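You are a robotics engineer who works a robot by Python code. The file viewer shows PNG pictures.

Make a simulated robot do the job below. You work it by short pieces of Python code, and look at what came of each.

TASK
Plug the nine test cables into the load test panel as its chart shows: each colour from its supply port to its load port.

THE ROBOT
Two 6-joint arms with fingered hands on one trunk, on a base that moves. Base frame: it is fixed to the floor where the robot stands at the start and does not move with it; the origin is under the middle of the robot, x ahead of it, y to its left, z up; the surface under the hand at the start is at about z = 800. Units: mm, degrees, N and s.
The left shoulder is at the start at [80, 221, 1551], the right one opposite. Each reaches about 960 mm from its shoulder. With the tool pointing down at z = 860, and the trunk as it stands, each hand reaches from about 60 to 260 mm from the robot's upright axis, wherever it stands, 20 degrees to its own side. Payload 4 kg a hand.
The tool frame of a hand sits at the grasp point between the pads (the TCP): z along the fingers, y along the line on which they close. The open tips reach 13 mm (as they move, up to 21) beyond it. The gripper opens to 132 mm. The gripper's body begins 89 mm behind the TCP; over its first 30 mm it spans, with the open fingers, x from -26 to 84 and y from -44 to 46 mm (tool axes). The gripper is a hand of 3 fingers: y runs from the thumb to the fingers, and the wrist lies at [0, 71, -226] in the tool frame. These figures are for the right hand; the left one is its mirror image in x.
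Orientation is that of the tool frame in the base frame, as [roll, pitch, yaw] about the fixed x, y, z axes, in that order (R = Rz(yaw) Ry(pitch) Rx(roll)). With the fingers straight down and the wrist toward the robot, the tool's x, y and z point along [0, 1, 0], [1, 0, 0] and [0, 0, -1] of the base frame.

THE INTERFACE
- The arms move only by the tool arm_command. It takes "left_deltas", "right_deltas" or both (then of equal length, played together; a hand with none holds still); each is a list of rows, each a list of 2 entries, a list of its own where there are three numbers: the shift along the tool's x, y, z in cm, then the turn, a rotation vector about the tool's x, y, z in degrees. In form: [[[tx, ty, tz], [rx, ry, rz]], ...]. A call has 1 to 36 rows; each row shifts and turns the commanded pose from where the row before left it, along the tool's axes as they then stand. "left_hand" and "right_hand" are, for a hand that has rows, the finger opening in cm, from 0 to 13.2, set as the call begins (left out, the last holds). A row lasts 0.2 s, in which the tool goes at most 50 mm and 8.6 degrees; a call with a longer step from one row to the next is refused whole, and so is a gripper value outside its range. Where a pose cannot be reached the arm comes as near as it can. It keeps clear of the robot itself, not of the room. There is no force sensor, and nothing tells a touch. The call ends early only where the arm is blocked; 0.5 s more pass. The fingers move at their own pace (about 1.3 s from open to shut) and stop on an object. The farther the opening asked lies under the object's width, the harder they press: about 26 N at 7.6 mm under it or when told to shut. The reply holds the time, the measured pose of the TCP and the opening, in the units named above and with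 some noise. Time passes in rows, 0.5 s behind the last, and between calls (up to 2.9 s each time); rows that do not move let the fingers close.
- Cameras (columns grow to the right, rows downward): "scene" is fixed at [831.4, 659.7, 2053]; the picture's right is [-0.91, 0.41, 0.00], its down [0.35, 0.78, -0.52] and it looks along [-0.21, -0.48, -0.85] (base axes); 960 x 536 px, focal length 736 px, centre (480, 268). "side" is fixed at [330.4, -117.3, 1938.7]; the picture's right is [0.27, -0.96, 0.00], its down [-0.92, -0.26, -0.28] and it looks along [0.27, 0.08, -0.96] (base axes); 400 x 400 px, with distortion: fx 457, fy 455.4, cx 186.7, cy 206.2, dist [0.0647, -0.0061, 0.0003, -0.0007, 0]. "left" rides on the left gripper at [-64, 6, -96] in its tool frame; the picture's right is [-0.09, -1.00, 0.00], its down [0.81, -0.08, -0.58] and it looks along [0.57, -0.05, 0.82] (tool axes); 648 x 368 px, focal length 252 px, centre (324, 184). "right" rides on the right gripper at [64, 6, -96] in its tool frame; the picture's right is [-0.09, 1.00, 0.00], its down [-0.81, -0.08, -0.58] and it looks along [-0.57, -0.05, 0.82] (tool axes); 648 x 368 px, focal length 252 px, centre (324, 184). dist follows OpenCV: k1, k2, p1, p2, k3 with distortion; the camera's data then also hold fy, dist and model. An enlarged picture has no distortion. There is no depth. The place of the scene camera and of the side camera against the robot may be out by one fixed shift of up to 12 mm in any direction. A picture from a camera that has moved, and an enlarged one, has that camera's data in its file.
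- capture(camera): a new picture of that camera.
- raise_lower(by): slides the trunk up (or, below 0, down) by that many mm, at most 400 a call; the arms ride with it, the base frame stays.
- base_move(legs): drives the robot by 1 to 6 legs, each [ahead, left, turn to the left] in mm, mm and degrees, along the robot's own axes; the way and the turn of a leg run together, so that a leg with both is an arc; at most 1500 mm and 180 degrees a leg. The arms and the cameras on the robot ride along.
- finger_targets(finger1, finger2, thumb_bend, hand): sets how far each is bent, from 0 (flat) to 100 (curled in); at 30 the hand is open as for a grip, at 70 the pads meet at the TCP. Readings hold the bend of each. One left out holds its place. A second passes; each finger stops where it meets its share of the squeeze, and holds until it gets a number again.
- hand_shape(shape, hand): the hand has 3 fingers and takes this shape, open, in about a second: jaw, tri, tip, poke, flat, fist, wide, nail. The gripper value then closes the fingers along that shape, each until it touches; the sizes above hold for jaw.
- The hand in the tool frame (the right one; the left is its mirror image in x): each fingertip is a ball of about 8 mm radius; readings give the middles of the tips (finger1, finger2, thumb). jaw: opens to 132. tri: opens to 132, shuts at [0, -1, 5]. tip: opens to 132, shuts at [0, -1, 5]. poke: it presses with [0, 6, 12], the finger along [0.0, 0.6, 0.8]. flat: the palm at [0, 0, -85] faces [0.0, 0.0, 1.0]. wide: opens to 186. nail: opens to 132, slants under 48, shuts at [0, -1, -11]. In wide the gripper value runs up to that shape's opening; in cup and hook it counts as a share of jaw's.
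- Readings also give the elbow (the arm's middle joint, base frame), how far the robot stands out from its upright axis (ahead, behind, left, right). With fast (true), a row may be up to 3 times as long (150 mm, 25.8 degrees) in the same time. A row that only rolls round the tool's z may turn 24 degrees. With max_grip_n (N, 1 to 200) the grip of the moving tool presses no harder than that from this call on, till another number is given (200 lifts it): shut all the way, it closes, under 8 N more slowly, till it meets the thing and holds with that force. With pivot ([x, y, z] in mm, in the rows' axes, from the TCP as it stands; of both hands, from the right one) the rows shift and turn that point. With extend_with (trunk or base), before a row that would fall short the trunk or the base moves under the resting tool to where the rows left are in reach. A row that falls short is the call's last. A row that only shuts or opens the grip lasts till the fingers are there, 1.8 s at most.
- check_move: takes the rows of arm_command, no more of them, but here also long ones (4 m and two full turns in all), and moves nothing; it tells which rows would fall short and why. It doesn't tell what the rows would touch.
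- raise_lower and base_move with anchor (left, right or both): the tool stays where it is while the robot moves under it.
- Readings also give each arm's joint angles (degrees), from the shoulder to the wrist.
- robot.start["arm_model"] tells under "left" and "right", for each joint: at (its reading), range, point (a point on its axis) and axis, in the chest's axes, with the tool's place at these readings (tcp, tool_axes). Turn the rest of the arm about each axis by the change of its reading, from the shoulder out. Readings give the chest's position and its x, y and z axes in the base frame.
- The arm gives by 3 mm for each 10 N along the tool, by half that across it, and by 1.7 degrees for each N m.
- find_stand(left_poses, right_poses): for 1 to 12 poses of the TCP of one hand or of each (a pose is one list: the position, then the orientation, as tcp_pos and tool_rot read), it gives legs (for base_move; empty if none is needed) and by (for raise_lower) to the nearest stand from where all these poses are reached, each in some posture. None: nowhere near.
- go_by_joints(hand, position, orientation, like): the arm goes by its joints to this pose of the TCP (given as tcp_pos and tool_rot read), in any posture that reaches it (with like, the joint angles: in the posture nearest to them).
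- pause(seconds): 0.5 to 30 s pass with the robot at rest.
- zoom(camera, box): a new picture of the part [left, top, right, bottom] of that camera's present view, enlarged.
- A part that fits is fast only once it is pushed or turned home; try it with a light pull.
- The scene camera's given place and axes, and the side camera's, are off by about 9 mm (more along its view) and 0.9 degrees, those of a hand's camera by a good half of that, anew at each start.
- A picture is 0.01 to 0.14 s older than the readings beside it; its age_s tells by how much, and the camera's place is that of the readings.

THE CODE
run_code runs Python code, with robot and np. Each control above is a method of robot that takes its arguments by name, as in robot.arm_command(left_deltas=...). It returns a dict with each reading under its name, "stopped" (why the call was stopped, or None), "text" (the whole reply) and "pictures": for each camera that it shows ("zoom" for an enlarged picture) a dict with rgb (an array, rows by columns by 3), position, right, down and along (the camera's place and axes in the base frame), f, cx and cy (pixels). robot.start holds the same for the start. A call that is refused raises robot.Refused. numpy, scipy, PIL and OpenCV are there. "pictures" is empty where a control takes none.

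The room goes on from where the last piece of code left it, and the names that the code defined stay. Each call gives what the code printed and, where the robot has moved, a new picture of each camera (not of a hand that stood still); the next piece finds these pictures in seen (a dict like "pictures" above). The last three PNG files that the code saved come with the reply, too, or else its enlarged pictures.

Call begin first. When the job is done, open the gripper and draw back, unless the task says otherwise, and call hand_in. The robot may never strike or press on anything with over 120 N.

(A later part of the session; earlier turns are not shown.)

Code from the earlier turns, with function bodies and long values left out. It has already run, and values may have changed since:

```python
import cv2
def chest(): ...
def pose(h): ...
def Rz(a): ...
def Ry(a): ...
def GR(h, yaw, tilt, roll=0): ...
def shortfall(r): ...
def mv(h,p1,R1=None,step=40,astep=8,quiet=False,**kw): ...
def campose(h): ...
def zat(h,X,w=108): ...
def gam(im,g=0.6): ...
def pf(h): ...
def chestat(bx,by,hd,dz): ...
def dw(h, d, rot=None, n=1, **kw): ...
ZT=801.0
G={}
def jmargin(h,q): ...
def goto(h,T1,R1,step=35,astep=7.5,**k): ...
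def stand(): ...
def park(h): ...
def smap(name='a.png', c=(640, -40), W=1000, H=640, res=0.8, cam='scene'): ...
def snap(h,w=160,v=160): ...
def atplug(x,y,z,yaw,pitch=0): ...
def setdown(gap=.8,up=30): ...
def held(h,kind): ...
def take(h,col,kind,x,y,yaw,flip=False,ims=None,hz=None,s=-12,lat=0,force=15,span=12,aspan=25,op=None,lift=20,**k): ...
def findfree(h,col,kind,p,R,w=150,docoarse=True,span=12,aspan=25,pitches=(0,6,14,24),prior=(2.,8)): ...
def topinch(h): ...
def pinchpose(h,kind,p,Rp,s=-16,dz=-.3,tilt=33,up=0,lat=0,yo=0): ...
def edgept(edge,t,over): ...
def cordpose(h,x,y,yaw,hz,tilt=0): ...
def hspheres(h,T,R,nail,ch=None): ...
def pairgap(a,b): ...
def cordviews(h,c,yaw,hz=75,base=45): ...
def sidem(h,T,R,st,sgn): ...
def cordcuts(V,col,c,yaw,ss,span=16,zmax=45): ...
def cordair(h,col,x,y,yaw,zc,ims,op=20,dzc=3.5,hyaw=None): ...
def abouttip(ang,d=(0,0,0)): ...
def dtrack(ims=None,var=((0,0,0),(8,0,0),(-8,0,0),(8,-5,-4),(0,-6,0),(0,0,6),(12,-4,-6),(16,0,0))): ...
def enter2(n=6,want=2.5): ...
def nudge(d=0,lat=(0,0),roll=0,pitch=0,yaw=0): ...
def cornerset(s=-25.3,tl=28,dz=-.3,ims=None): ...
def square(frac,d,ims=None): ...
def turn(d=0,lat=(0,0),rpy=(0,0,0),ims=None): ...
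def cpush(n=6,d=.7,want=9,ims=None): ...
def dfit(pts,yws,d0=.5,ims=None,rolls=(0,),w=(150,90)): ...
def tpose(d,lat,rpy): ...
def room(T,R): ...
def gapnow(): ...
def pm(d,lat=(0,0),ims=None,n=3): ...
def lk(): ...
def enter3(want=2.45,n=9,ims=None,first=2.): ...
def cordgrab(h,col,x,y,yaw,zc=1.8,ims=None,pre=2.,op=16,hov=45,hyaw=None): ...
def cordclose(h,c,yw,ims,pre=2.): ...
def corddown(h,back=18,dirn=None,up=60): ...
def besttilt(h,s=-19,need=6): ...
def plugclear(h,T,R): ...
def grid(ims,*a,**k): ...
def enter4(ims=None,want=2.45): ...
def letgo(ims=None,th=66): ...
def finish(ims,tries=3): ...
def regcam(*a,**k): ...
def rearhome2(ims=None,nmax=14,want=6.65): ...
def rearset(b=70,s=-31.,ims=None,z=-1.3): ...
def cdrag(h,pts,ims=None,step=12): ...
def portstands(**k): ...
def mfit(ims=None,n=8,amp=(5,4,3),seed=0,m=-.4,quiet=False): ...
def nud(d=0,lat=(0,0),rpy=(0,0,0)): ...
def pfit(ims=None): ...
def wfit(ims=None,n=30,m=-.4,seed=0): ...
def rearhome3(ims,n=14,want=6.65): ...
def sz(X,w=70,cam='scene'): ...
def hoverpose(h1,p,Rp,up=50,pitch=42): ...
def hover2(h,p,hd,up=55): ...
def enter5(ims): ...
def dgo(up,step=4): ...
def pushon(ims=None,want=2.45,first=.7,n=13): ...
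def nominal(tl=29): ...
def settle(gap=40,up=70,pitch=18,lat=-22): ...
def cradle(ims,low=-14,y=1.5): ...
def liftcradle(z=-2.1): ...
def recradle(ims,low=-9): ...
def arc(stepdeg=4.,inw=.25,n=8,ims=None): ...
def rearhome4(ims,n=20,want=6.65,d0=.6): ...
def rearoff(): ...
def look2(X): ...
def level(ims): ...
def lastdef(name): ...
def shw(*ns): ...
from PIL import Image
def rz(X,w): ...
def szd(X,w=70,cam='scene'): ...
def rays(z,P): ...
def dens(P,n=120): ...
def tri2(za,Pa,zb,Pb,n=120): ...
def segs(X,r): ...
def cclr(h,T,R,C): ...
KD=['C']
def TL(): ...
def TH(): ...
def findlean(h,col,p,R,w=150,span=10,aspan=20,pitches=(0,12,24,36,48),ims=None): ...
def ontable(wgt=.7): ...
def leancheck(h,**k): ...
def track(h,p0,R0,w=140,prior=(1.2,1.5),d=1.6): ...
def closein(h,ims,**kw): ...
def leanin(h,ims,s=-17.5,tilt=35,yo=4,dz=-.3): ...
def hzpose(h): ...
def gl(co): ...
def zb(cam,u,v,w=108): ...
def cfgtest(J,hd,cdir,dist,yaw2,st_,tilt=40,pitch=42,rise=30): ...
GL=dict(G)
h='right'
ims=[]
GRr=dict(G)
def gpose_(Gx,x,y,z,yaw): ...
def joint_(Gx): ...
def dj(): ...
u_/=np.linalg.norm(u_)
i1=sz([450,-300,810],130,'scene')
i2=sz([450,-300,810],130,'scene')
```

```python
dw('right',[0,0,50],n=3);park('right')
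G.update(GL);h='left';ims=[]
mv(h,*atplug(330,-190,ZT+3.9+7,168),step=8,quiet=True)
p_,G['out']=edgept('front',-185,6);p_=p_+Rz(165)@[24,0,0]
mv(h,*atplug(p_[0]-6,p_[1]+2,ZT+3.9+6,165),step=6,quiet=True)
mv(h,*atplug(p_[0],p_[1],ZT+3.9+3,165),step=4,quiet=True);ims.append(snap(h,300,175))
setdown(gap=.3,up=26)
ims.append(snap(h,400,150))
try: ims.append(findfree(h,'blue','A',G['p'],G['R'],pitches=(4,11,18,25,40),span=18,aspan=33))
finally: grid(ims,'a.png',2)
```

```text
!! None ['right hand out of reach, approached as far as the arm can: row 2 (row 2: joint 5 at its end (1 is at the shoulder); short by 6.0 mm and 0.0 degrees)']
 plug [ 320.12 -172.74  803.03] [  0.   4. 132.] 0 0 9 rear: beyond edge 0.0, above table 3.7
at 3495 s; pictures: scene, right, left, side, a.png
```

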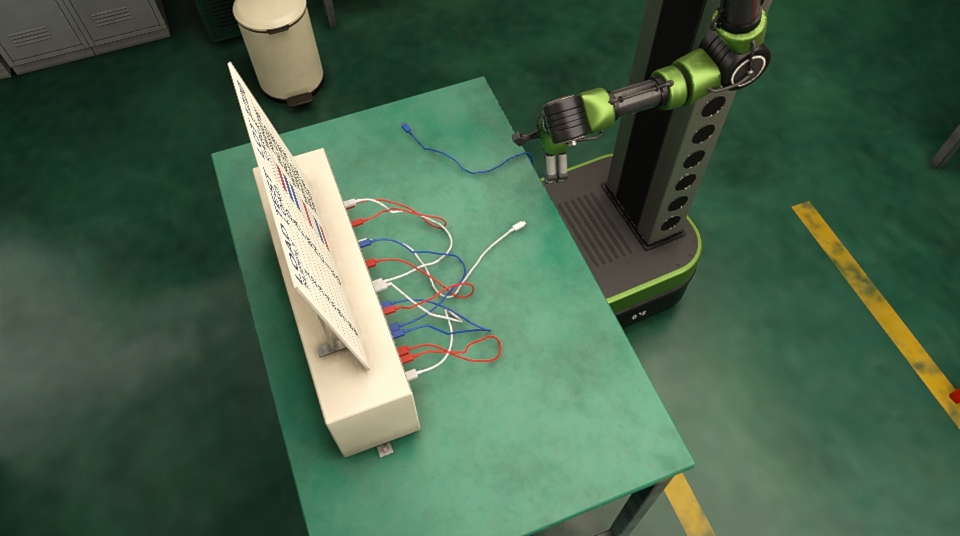

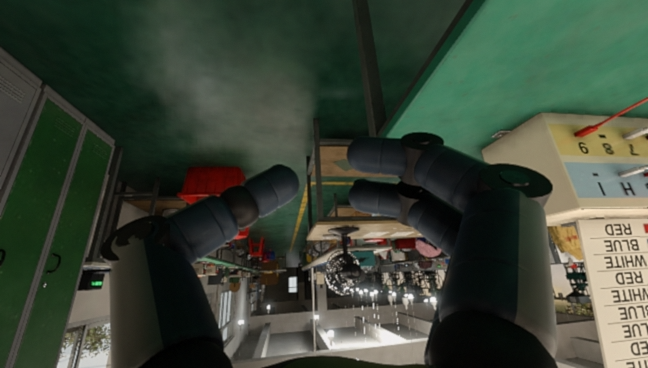

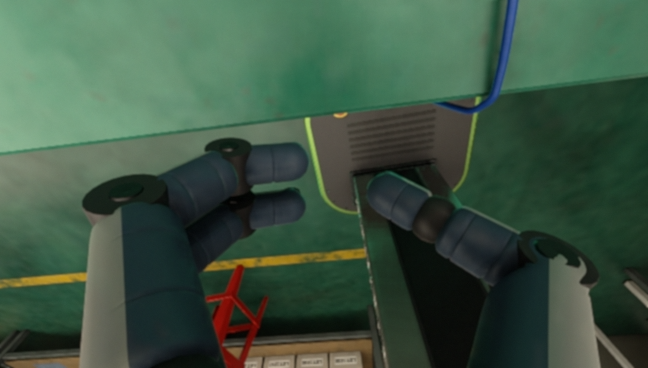

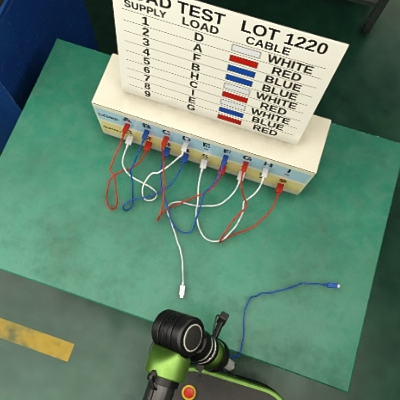

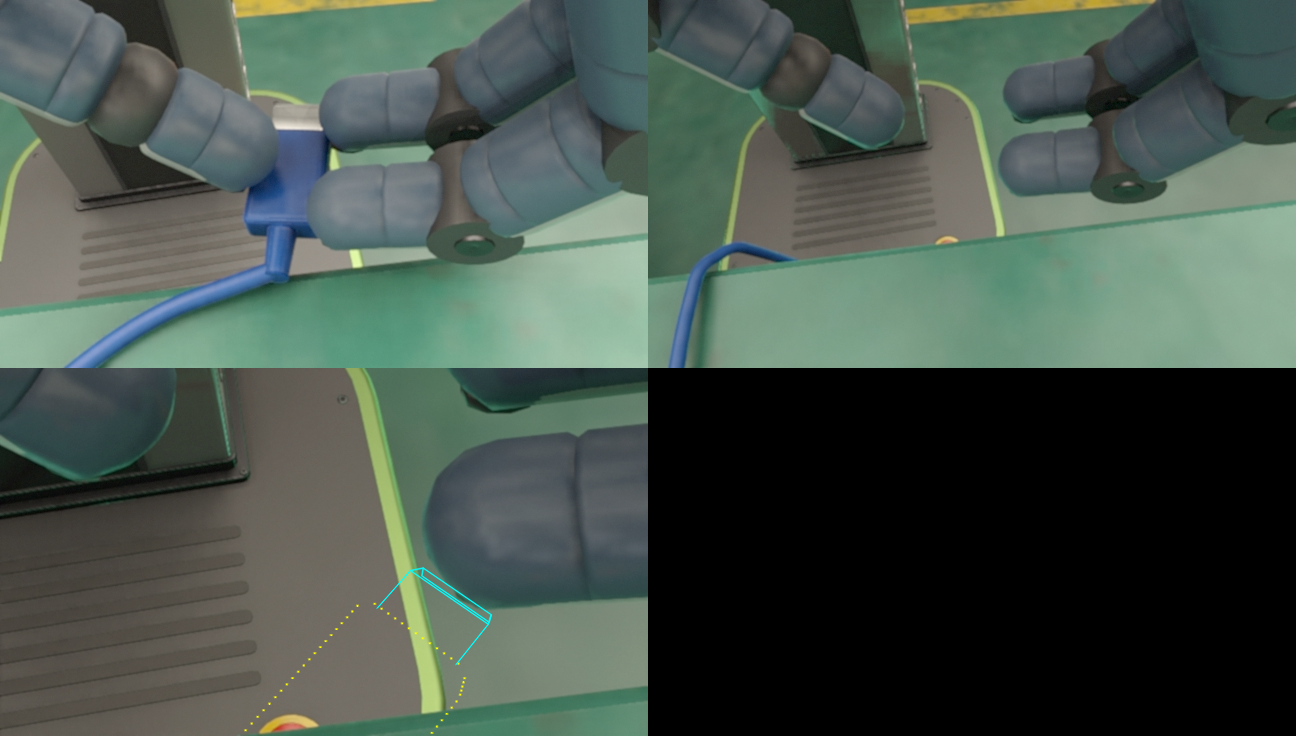

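```python
a=smap('b.png',c=(430,-300),W=440,H=320,res=0.5)
z=zat('left',np.array([370,-250,803.]),420)
Image.fromarray(gam(z['rgb'])[::-1,::-1]).save('a.png')
print(hzpose('left'))
```

```text
[ 310.9 -181.5   40.7]
at 3496 s; pictures: b.png, a.png
```

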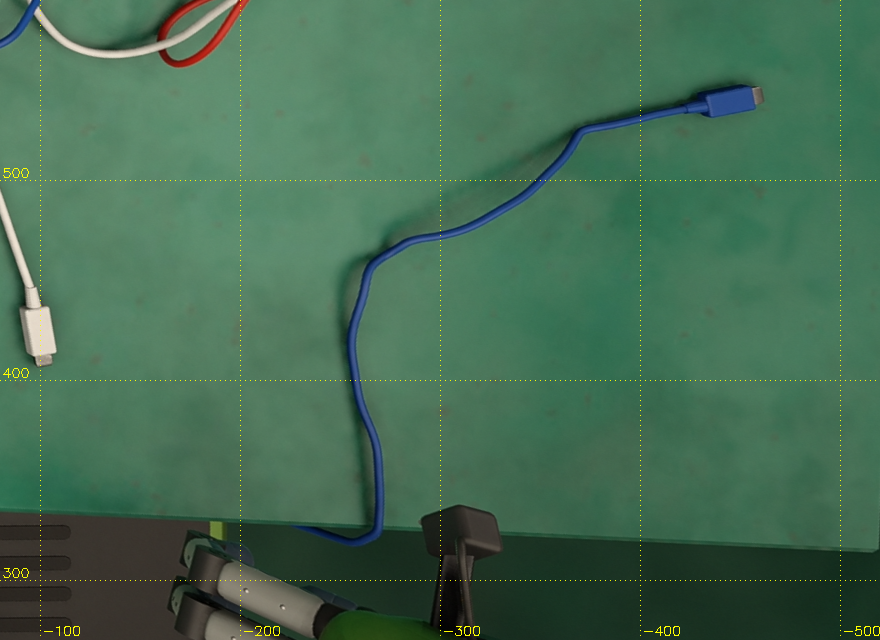

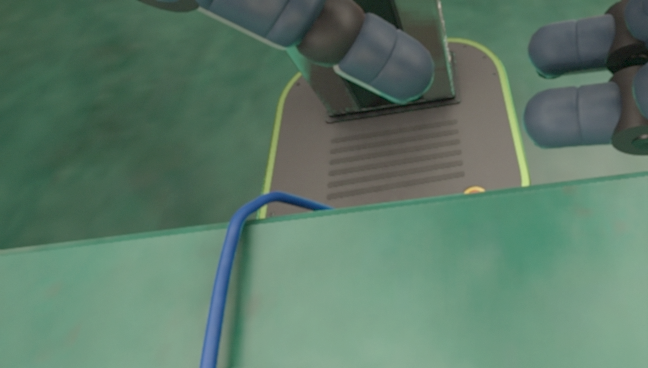

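```python
h='left';ims=[]
dw(h,[10,0,30],n=2)
V=cordviews(h,(372,-258),180,hz=75,base=25)
Pc=cordcuts(V,'blue',(372,-258),180,range(-48,49,12))
grid([gam(z['rgb'])[::-1,::-1] for z in V],'a.png',2)
```

```text
s -48 [ 420.  -251.9    6.4]
  s -36 [ 408.  -253.1    5.6]
  s -24 [ 396.  -255.2    6.4]
  s -12 [ 384.  -257.9    7.6]
  s 0 [ 372.  -260.9    8.4]
  s 12 [ 360.  -263.     4.8]
  s 48 [ 324.  -260.3    7.2]
at 3500 s; pictures: scene, left, side, a.png
```

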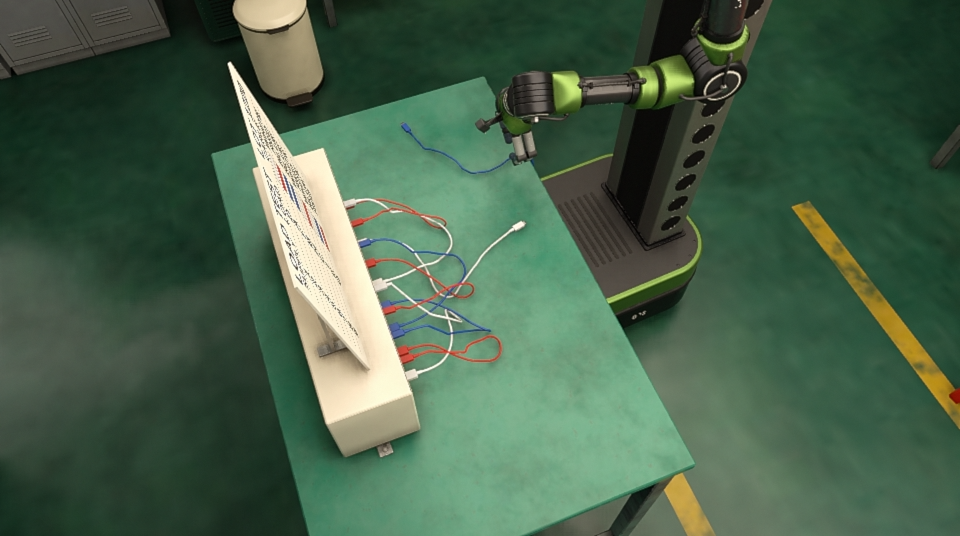

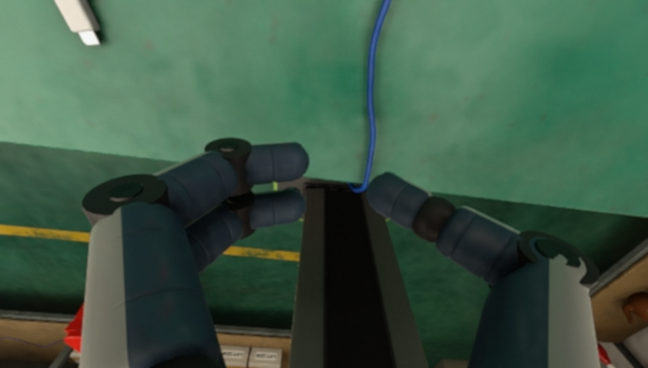

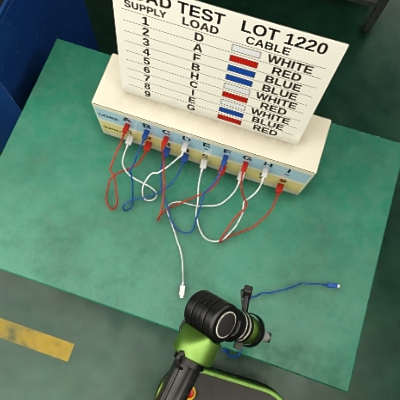

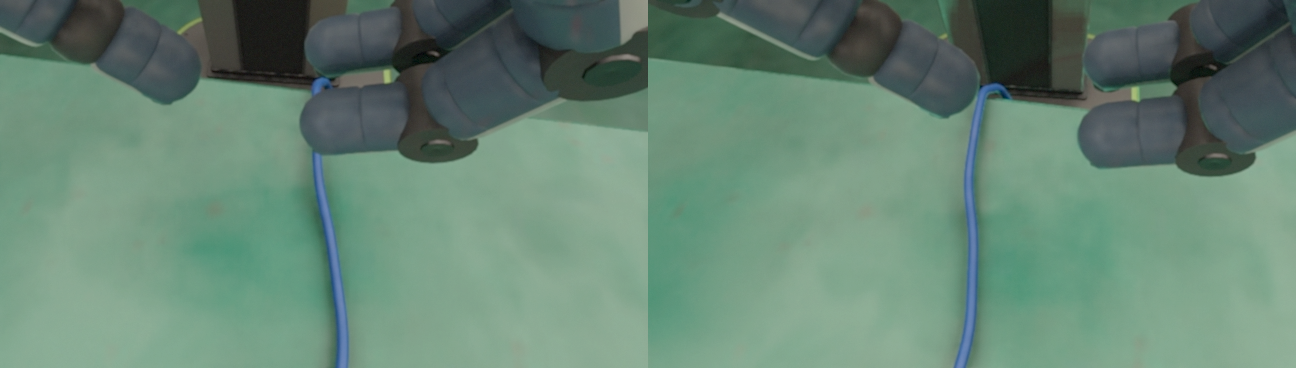

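```python
print([round(sidem('right',*cordpose('right',x,y,yw,hz),tuple(stand()),1)) for x,y,yw,hz in[(362,-262,186,10),(345,-262,186,10),(345,-262,186,150),(490,-330,186,150),(490,-330,186,70)]])
dw('left',[20,40,40],n=3);park('left')
h='right';ims=[]
c_,yw=cordair(h,'blue',364,-262.3,186,6.5,ims,op=15,dzc=1.)
dw(h,[0,0,10],n=3);pf(h);ims.append(snap(h,260,185))
grid(ims,'a.png',2)
```

```text
[46, 47, 27, 19, 29]
 (stale pose renewed)
 cord [ 364.  -262.2  807.5] yaw 187.2 n 15 dia 3.0
 hz 8.953665461439755
[76.0, 76.0, 60.0] [[12.3, 3.8, -10.4], [-12.1, 4.7, -10.0], [0.5, -7.8, -10.5]] 0.1 nail
[76.0, 76.0, 61.0] [[12.3, 3.8, -10.4], [-12.1, 4.7, -10.0], [-0.3, -5.6, -10.9]] 0.1 nail
at 3523 s; pictures: scene, right, left, side, a.png
```

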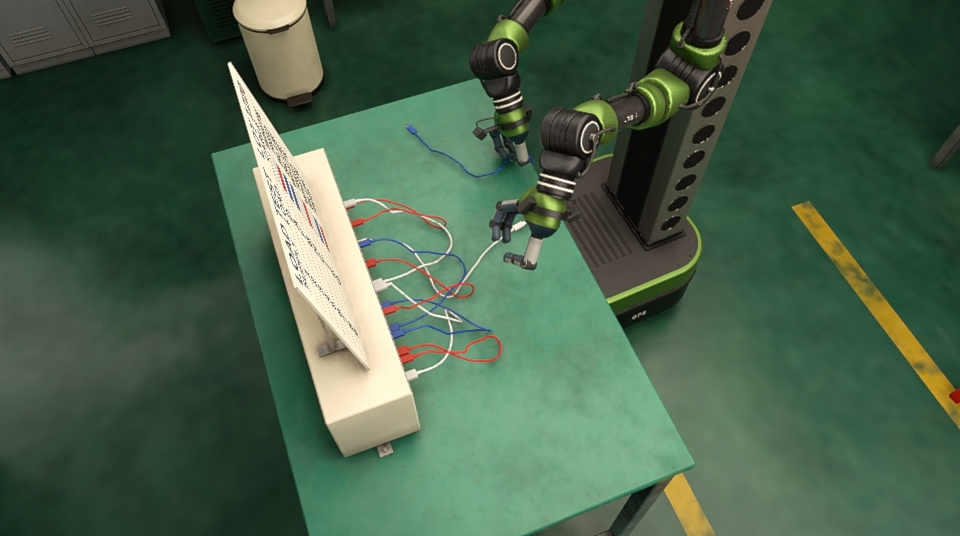

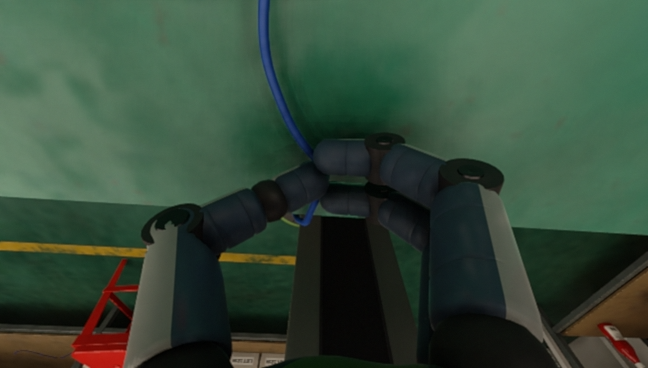

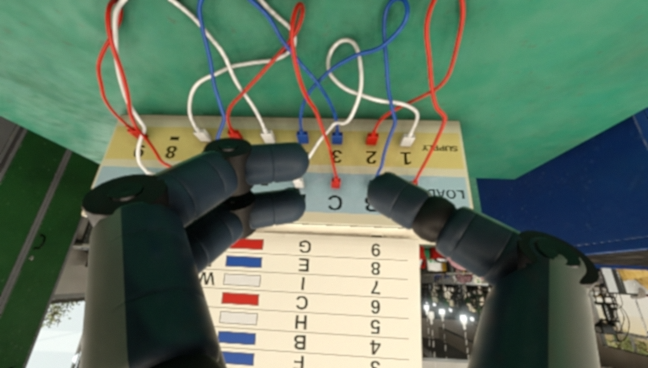

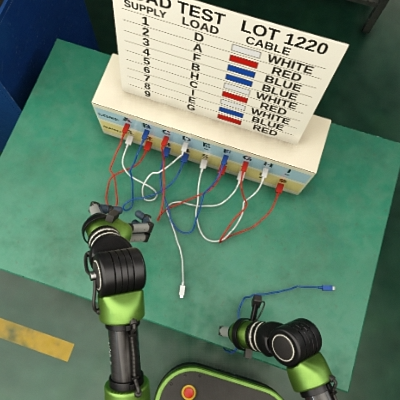

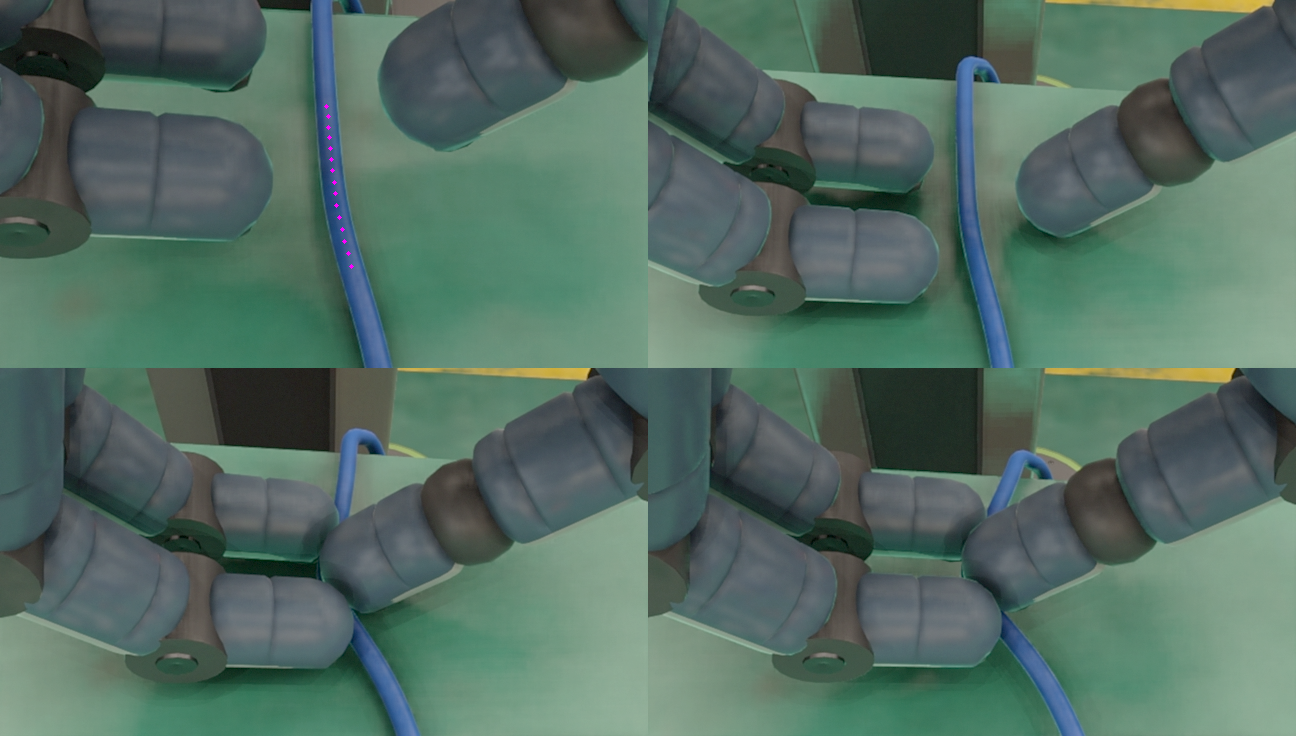

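```python
ims=[]
def sd(X,w=45): return cv2.resize(sz(X,w,'side'),(600,600))
cdrag(h,[(342,-262,188,26),(340,-262,190,60)],step=6);ims.append(cv2.resize(sz([330,-250,810],70,'scene'),(1074,600)));pf(h)
cdrag(h,[(340,-262,190,100)],step=6);ims.append(cv2.resize(sz([330,-250,830],70,'scene'),(1074,600)));pf(h)
grid(ims,'a.png',2)
```

```text
[76.0, 76.0, 61.0] [[12.3, 3.8, -10.4], [-12.1, 4.7, -10.0], [-0.3, -5.6, -10.9]] 0.1 nail
[76.0, 76.0, 61.0] [[12.3, 3.8, -10.4], [-12.1, 4.7, -10.0], [-0.3, -5.6, -10.9]] 0.1 nail
at 3528 s; pictures: scene, right, side
```

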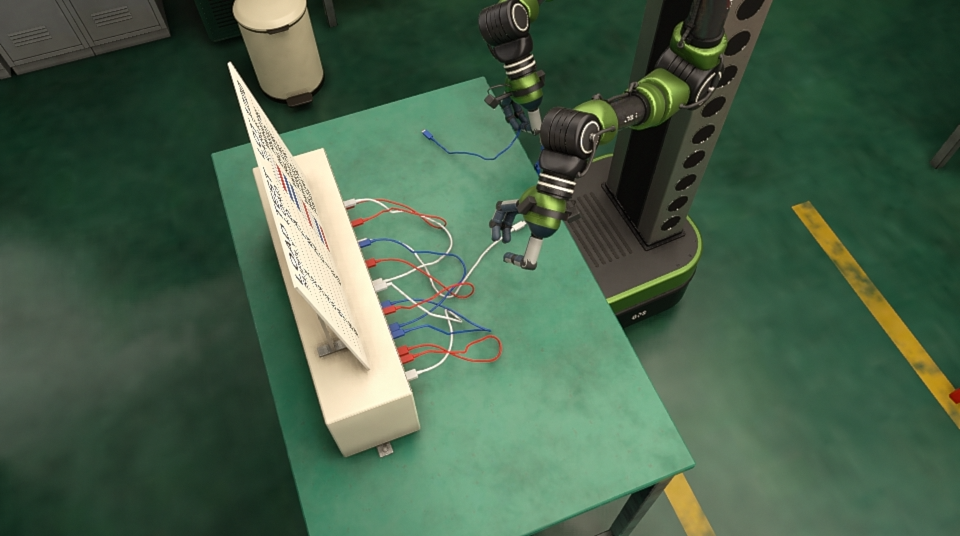

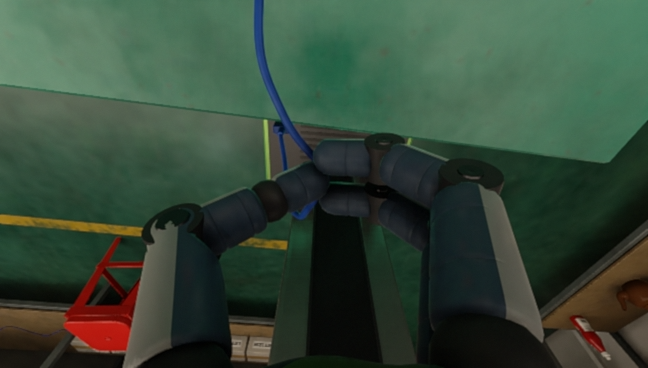

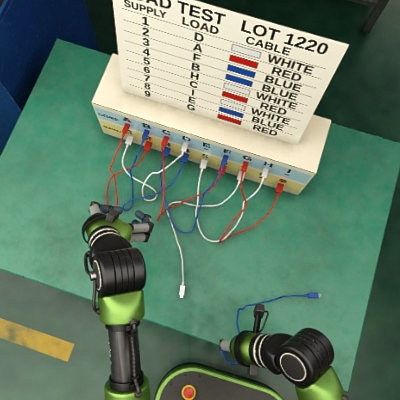

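```python
ims=[]
cdrag(h,[(340,-262,190,165)],step=7);ims.append(snap(h,500,150))
cdrag(h,[(420,-290,188,165),(500,-335,186,160)],step=9);robot.pause(seconds=1)
ims.append(snap(h,500,150));grid(ims,'c.png',2)
Image.fromarray(sz([470,-310,860],90,'scene')).save('d.png')
```

```text
at 3538 s; pictures: scene, right, side, c.png, d.png
```

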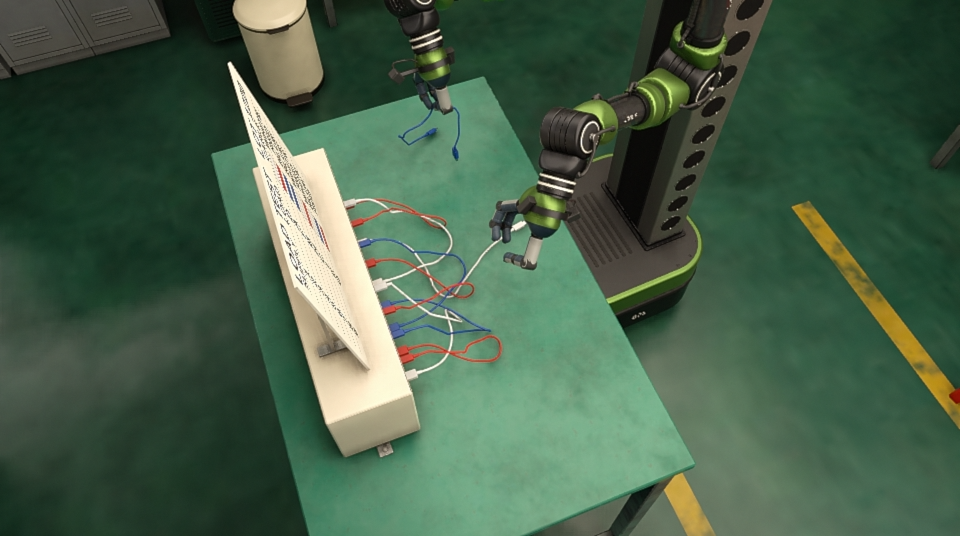

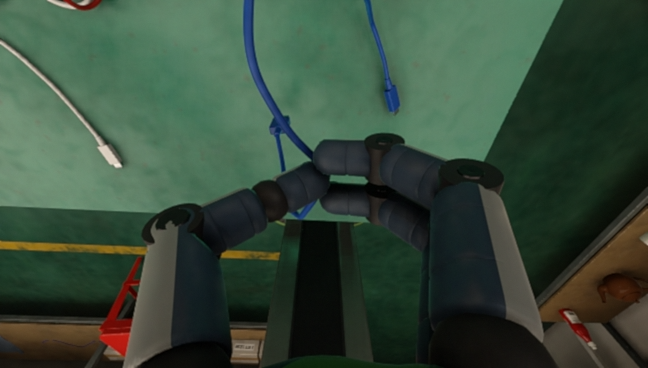

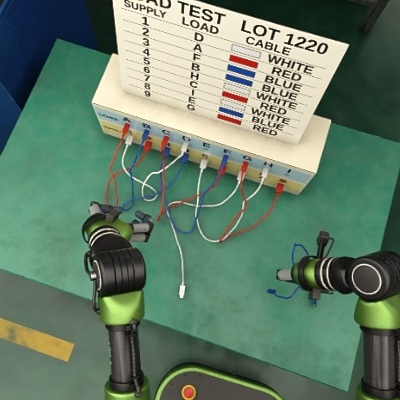

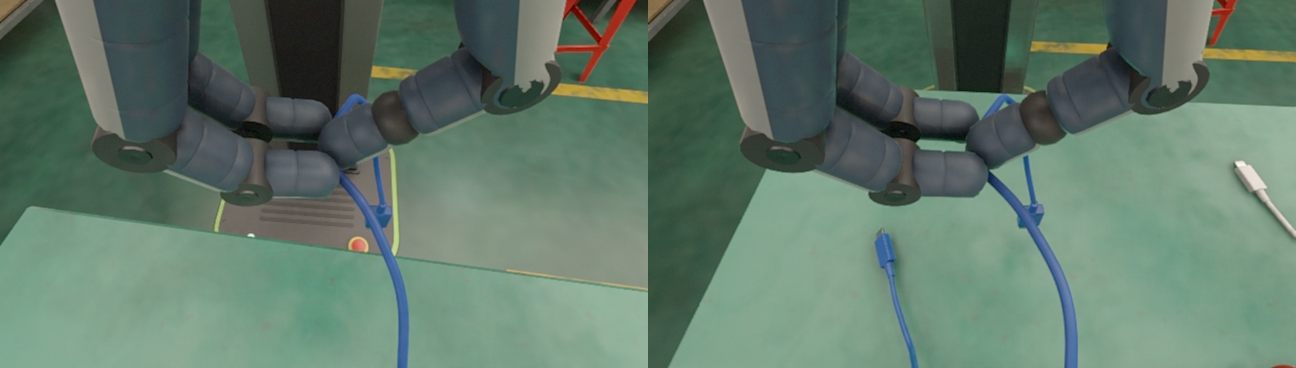

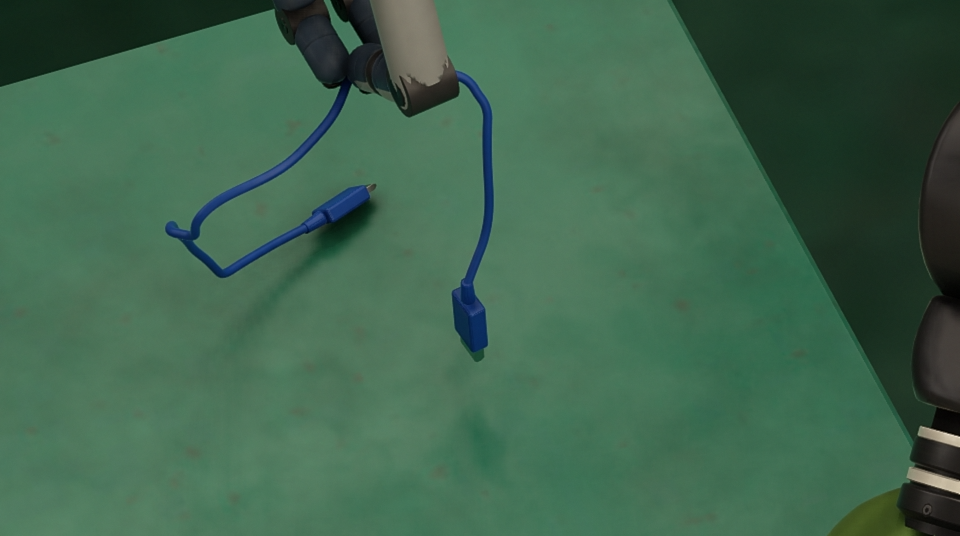

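```python
zs_=szd([470,-310,860],90,'scene');zr_=zat('right',np.array([470,-305,885.]),120)
Image.fromarray(zr_['rgb']).resize((1296,736)).save('c.png');Image.fromarray(zs_['rgb']).save('d.png')
```

```text
at 3538 s; pictures: c.png, d.png
```

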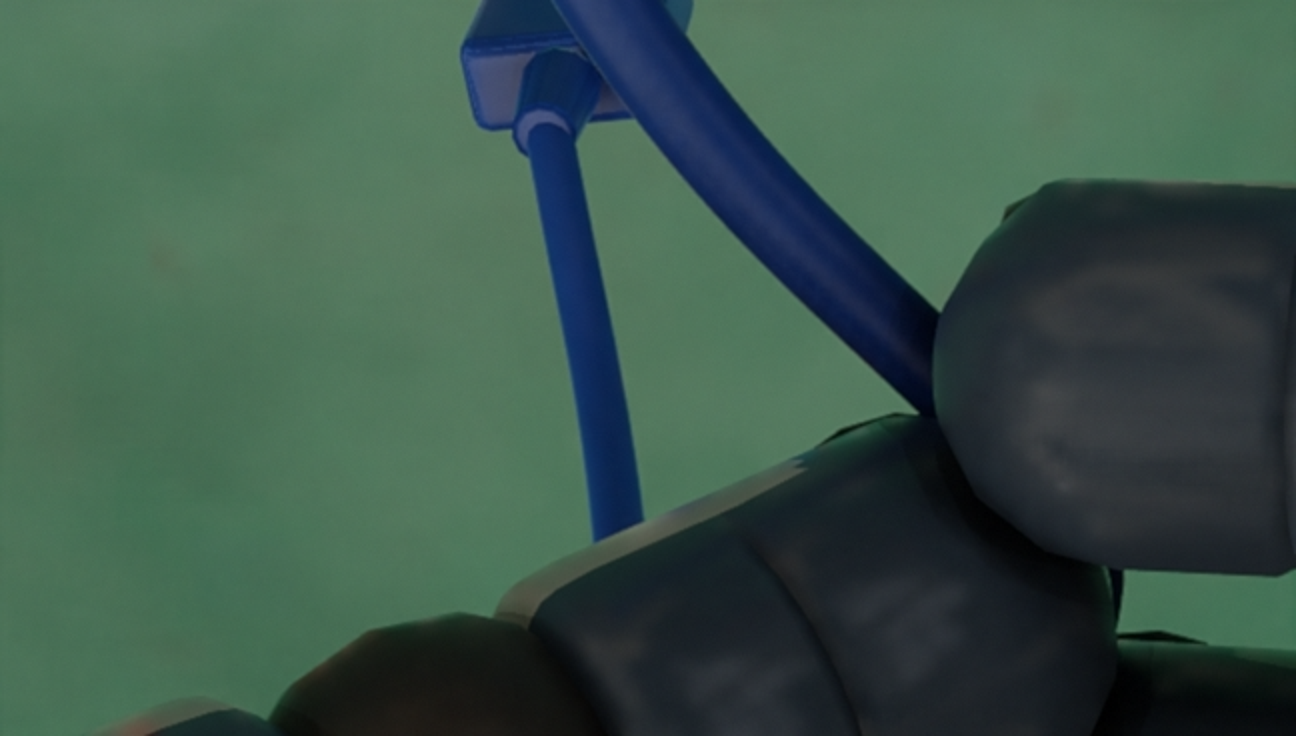

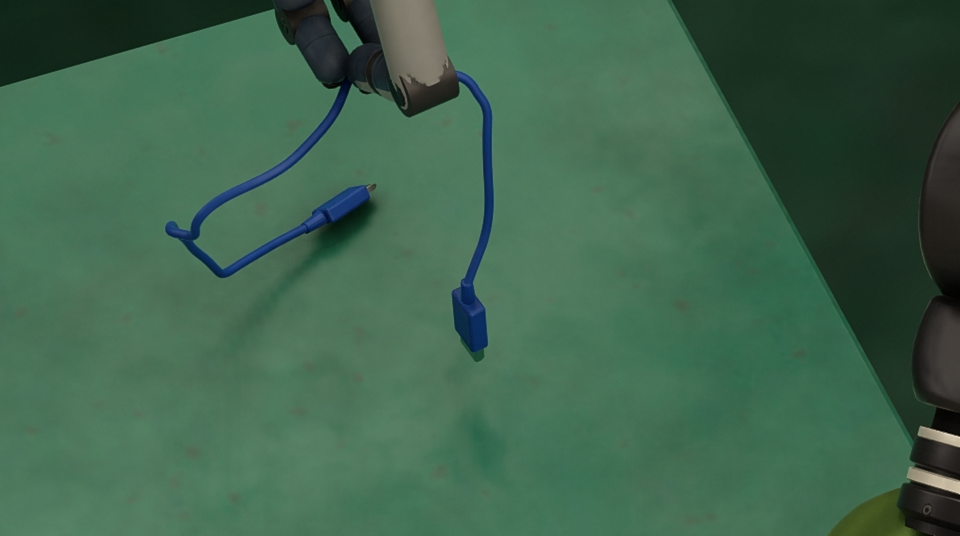

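```python
def tri1(z1,p1,z2,p2):
    A,B=rays(z1,[p1])[0],rays(z2,[p2])[0];oa,ob=np.array(z1['position']),np.array(z2['position']);t=np.linalg.lstsq(np.c_[A,-B],ob-oa,rcond=None)[0];return oa+A*t[0],np.linalg.norm(oa+A*t[0]-ob-B*t[1])
J0,e_=tri1(zr_,(545/2,128/2),zs_,(467,283));T,R=pose('right');Jt=R.T@(J0-T);print(np.round(J0,1),round(e_,1),'in tool',np.round(Jt,1),hzpose('right'))
res=[]
for st_ in[(0,-330,0,-100),(0,-330,0,-150),(0,-380,0,-120)]:
  ch=chestat(*st_)
  for Jxy in[(440,-280),(480,-290)]:
    for pitch in(45,58):
      Jp=np.array([*Jxy,ZT+1.9+45*np.sin(np.radians(pitch))])
      for hd in(160,180):
        Rp=Rz(hd)@Ry(pitch);T1,R1=pinchpose('left','A',Jp+Rp@[36,0,0],Rp,s=-17.5,tilt=40,yo=-4);A_=hspheres('left',T1,R1,False,ch)
        if A_ is None: continue
        for y2 in(145,165,185):
          for t2 in(0,20,35,50):
            R2=GR('right',y2,t2);T2=Jp-R2@Jt;B_=hspheres('right',T2,R2,True,ch)
            if B_ is None: continue
            g=pairgap(A_,B_)[0];m1,m2=jmargin('left',A_[2]),jmargin('right',B_[2]);tb=(B_[0][:,2]-B_[1]).min()-ZT
            res.append((min(g,m1,m2,tb,25)+g/20,st_,Jxy,pitch,hd,y2,t2,g,round(m1),round(m2),round(tb),round(T2[2]-ZT)))
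for r_ in sorted(res,key=lambda r:-r[0])[:14]: print(r_[1:])
```

```text
[ 480.4 -297.3  869.3] 0.3 in tool [-17.4 -39.6  82. ] [ 501.9 -333.9  161.9]
((0, -330, 0, -100), (440, -280), 58, 160, 145, 50, 59, 44, 27, 68, 79)
((0, -380, 0, -120), (480, -290), 58, 160, 145, 50, 59, 36, 26, 68, 79)
((0, -330, 0, -100), (440, -280), 45, 160, 145, 50, 50, 34, 27, 62, 73)
((0, -330, 0, -100), (480, -290), 58, 160, 145, 35, 50, 44, 28, 90, 97)
((0, -330, 0, -100), (440, -280), 58, 160, 145, 35, 50, 44, 25, 90, 97)
((0, -380, 0, -120), (440, -280), 45, 160, 145, 50, 50, 26, 25, 62, 73)
((0, -330, 0, -100), (440, -280), 58, 180, 145, 50, 41, 32, 27, 68, 79)
((0, -380, 0, -120), (480, -290), 58, 180, 145, 50, 41, 41, 26, 68, 79)
((0, -330, 0, -100), (480, -290), 58, 180, 145, 35, 35, 33, 28, 90, 97)
((0, -380, 0, -120), (440, -280), 58, 160, 145, 50, 59, 35, 24, 68, 79)
((0, -330, 0, -100), (440, -280), 45, 180, 145, 50, 34, 46, 27, 62, 73)
((0, -330, 0, -100), (440, -280), 45, 160, 145, 35, 33, 34, 26, 84, 91)
((0, -330, 0, -100), (480, -290), 45, 160, 145, 35, 33, 34, 29, 84, 91)
((0, -330, 0, -100), (440, -280), 58, 180, 145, 35, 35, 32, 25, 90, 97)
at 3538 s; pictures: none, as the robot has not moved
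```

```python
def holdJ(J,y2,t2,step=8):
    R2=GR('right',y2,t2);r=mv('right',np.array(J,float)-R2@Jt,R2,step=step,astep=3,quiet=True)
    if r['stopped'] or shortfall(r): raise RuntimeError('short')
holdJ([455,-285,ZT+85],165,25);holdJ([420,-268,ZT+95],147,47);robot.pause(seconds=1);print(hzpose('right'));pf('right')
Image.fromarray(sz([480,-330,850],110,'scene')).save('d.png')
```

```text
[ 465.7 -346.8  146.4]
[76.0, 76.0, 61.0] [[12.3, 3.8, -10.4], [-11.9, 4.1, -9.5], [-0.3, -5.6, -10.9]] 0.1 nail
at 3544 s; pictures: scene, right, side, d.png
```

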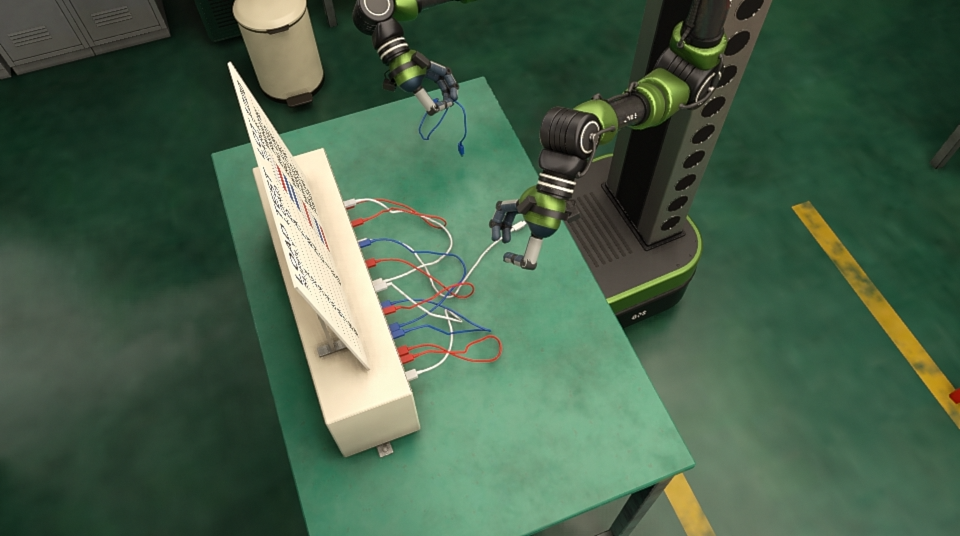

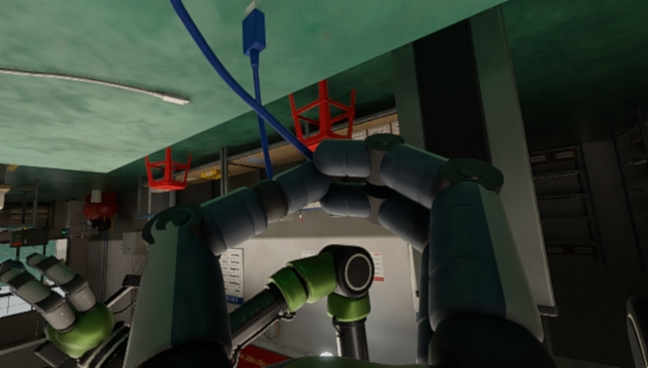

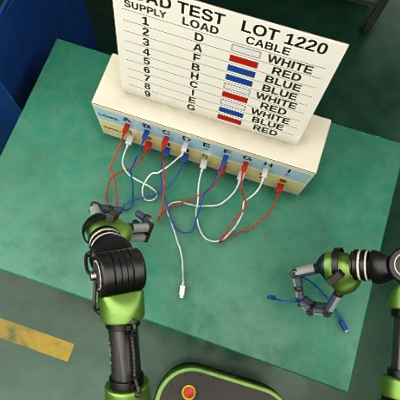

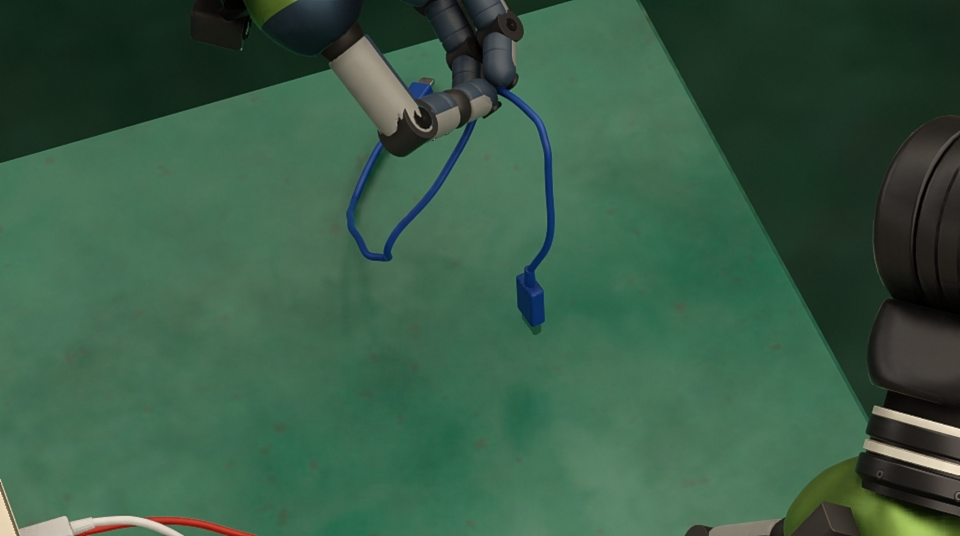

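```python
zs_=szd([480,-330,850],110,'scene');cp=campose('right');zr_=dict(cp) if isinstance(cp,dict) else None
J0,e_=tri1(zr_,(255,62),zs_,(530,268));print(np.round(J0,1),round(e_,1))
dz_=J0[2]-ZT-46
dw('right',[0,0,-dz_],n=6)
ims=[sz([470,-310,830],70,'scene')]
dw('right',[16,3,-8],n=4);dw('right',[16,0,-10],n=4)
ims.append(sz([470,-310,830],70,'scene'));grid(ims,'c.png',2);print(hzpose('right'))
```

```text
[ 467.2 -301.8  869.6] 3.3
[ 497.3 -344.5  105.6]
at 3548 s; pictures: scene, right, side, c.png
```

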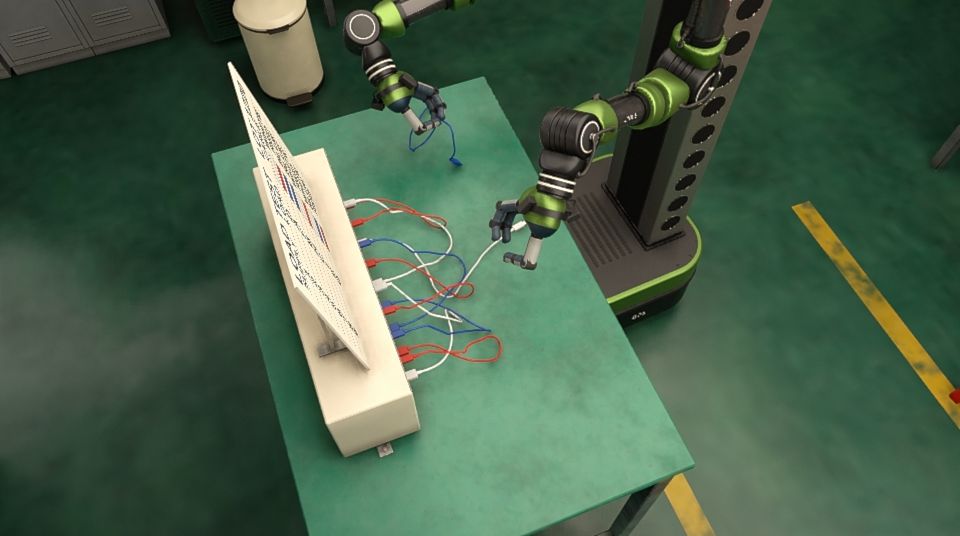

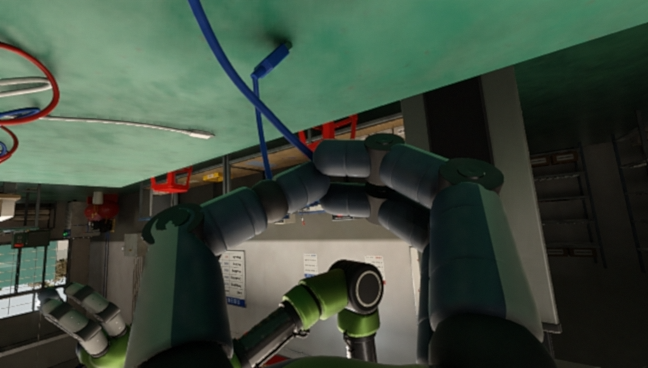

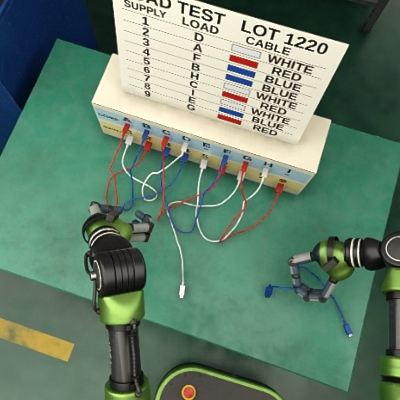

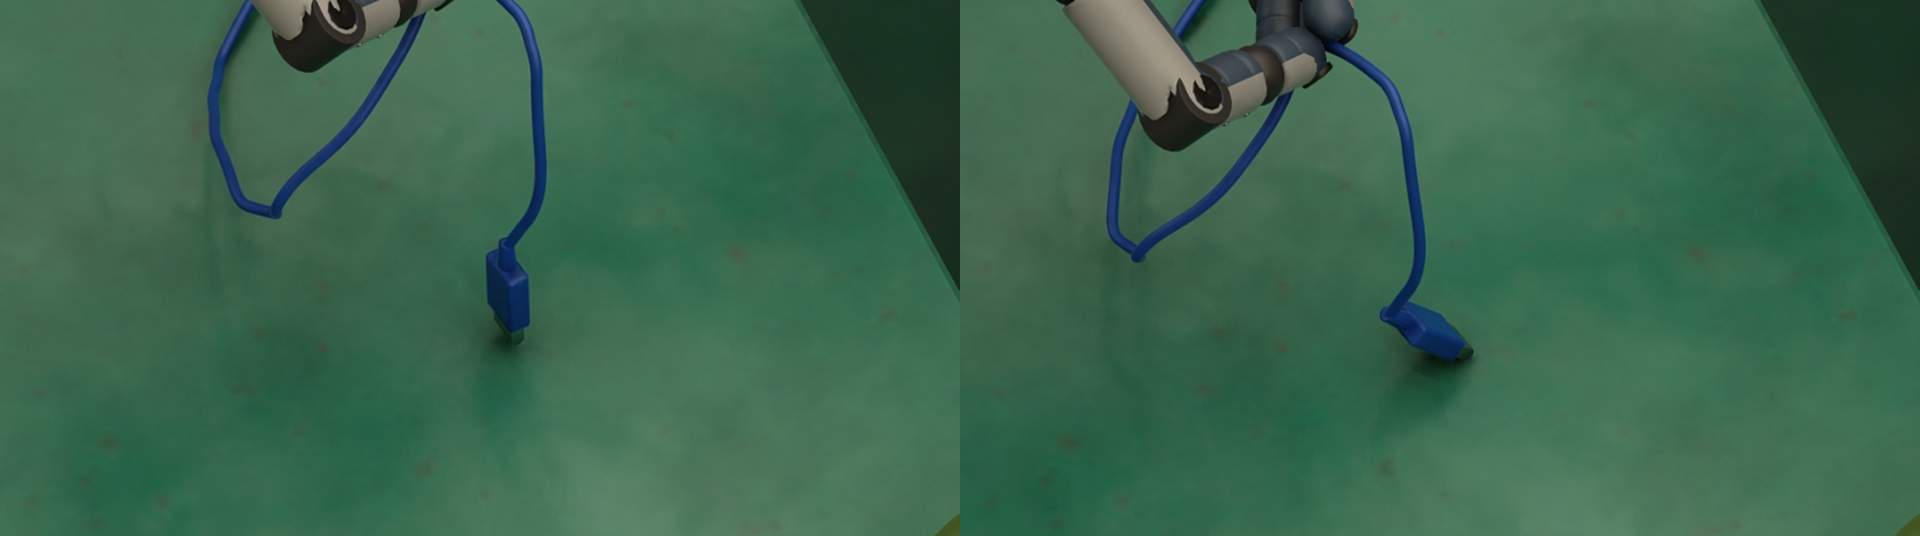

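```python
T2,R2=pose('right');Jn=np.array([497,-297,834.]);off2=T2-Jn
CL=dens([(0,0,0),(-10,-6,20),(-27,-22,50),(-32,-28,72),(0,-47,72)],30)
ch=chest();tip_=np.array([466,-302,ZT+1.9])
for pitch in(45,60,70,80,88):
    row=[]
    for hd in(160,175,190,205):
        Rp=Rz(hd)@Ry(pitch);Jp=tip_-Rp@[45,0,0];T1,R1=pinchpose('left','A',Jp+Rp@[36,0,0],Rp,s=-17.5,tilt=40,yo=-4)
        A_=hspheres('left',T1,R1,False,ch);B_=hspheres('right',Jp+off2,R2,True,ch)
        row.append((hd,None) if A_ is None else (hd,pairgap(A_,B_)[0],cclr('left',T1,R1,Jp+CL)[:2],round(jmargin('left',A_[2]))))
    print(pitch,row)
```

```text
45 [(160, 0, (-4, 14), 37), (175, -1, (-6, 14), 47), (190, -8, (-6, 14), 39), (205, -10, (-4, 14), 27)]
60 [(160, 22, (-1, 13), 47), (175, 14, (-7, 14), 34), (190, 4, (-10, 14), 23), (205, -8, (-9, 14), 18)]
70 [(160, 34, (8, 13), 39), (175, 24, (5, 14), 22), (190, 15, (0, 14), 11), (205, 4, (2, 14), 5)]
80 [(160, 42, (15, 0), 31), (175, 31, (14, 13), 11), (190, None), (205, None)]
88 [(160, 47, (15, 0), 27), (175, 37, (15, 0), 2), (190, None), (205, 21, (15, 0), 8)]
at 3548 s; pictures: none, as the robot has not moved
```

```python
h='left';KD[0]='A';G.update(h=h,kind='A',col='blue');topinch(h);pf(h)
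Rp=Rz(170)@Ry(68);pp=np.array([470,-300,ZT+10.]);T1,R1=pinchpose(h,'A',pp,Rp,s=-17.5,tilt=40,yo=-4)
Th=T1-R1[:,2]*55+[-15,15,5];print(np.round(Th),pairgap(hspheres(h,Th,R1,False),hspheres('right',*pose('right'),True)))
goto(h,Th+[-20,50,30],R1);goto(h,Th,R1)
ims=[];findlean(h,'blue',np.array([473,-301,ZT+8.]),Rz(190),pitches=(35,45,55),span=12,aspan=30,ims=ims)
ims.append(snap(h,500,150));grid(ims,'c.png',2)
```

```text
[64.0, 100.0, 65.0] [[-12.3, 18.6, 5.1], [12.1, -22.0, -44.0], [0.2, -19.4, 4.1]] 23.8 fingers
[ 429. -282.  882.] (53, (11, 5))
 plug [ 473.  -296.3  807.5] [  -0.4   50.2 -170. ] 138 123 tip h -0.5 pinch h 19.5
at 3564 s; pictures: scene, left, side, c.png
```

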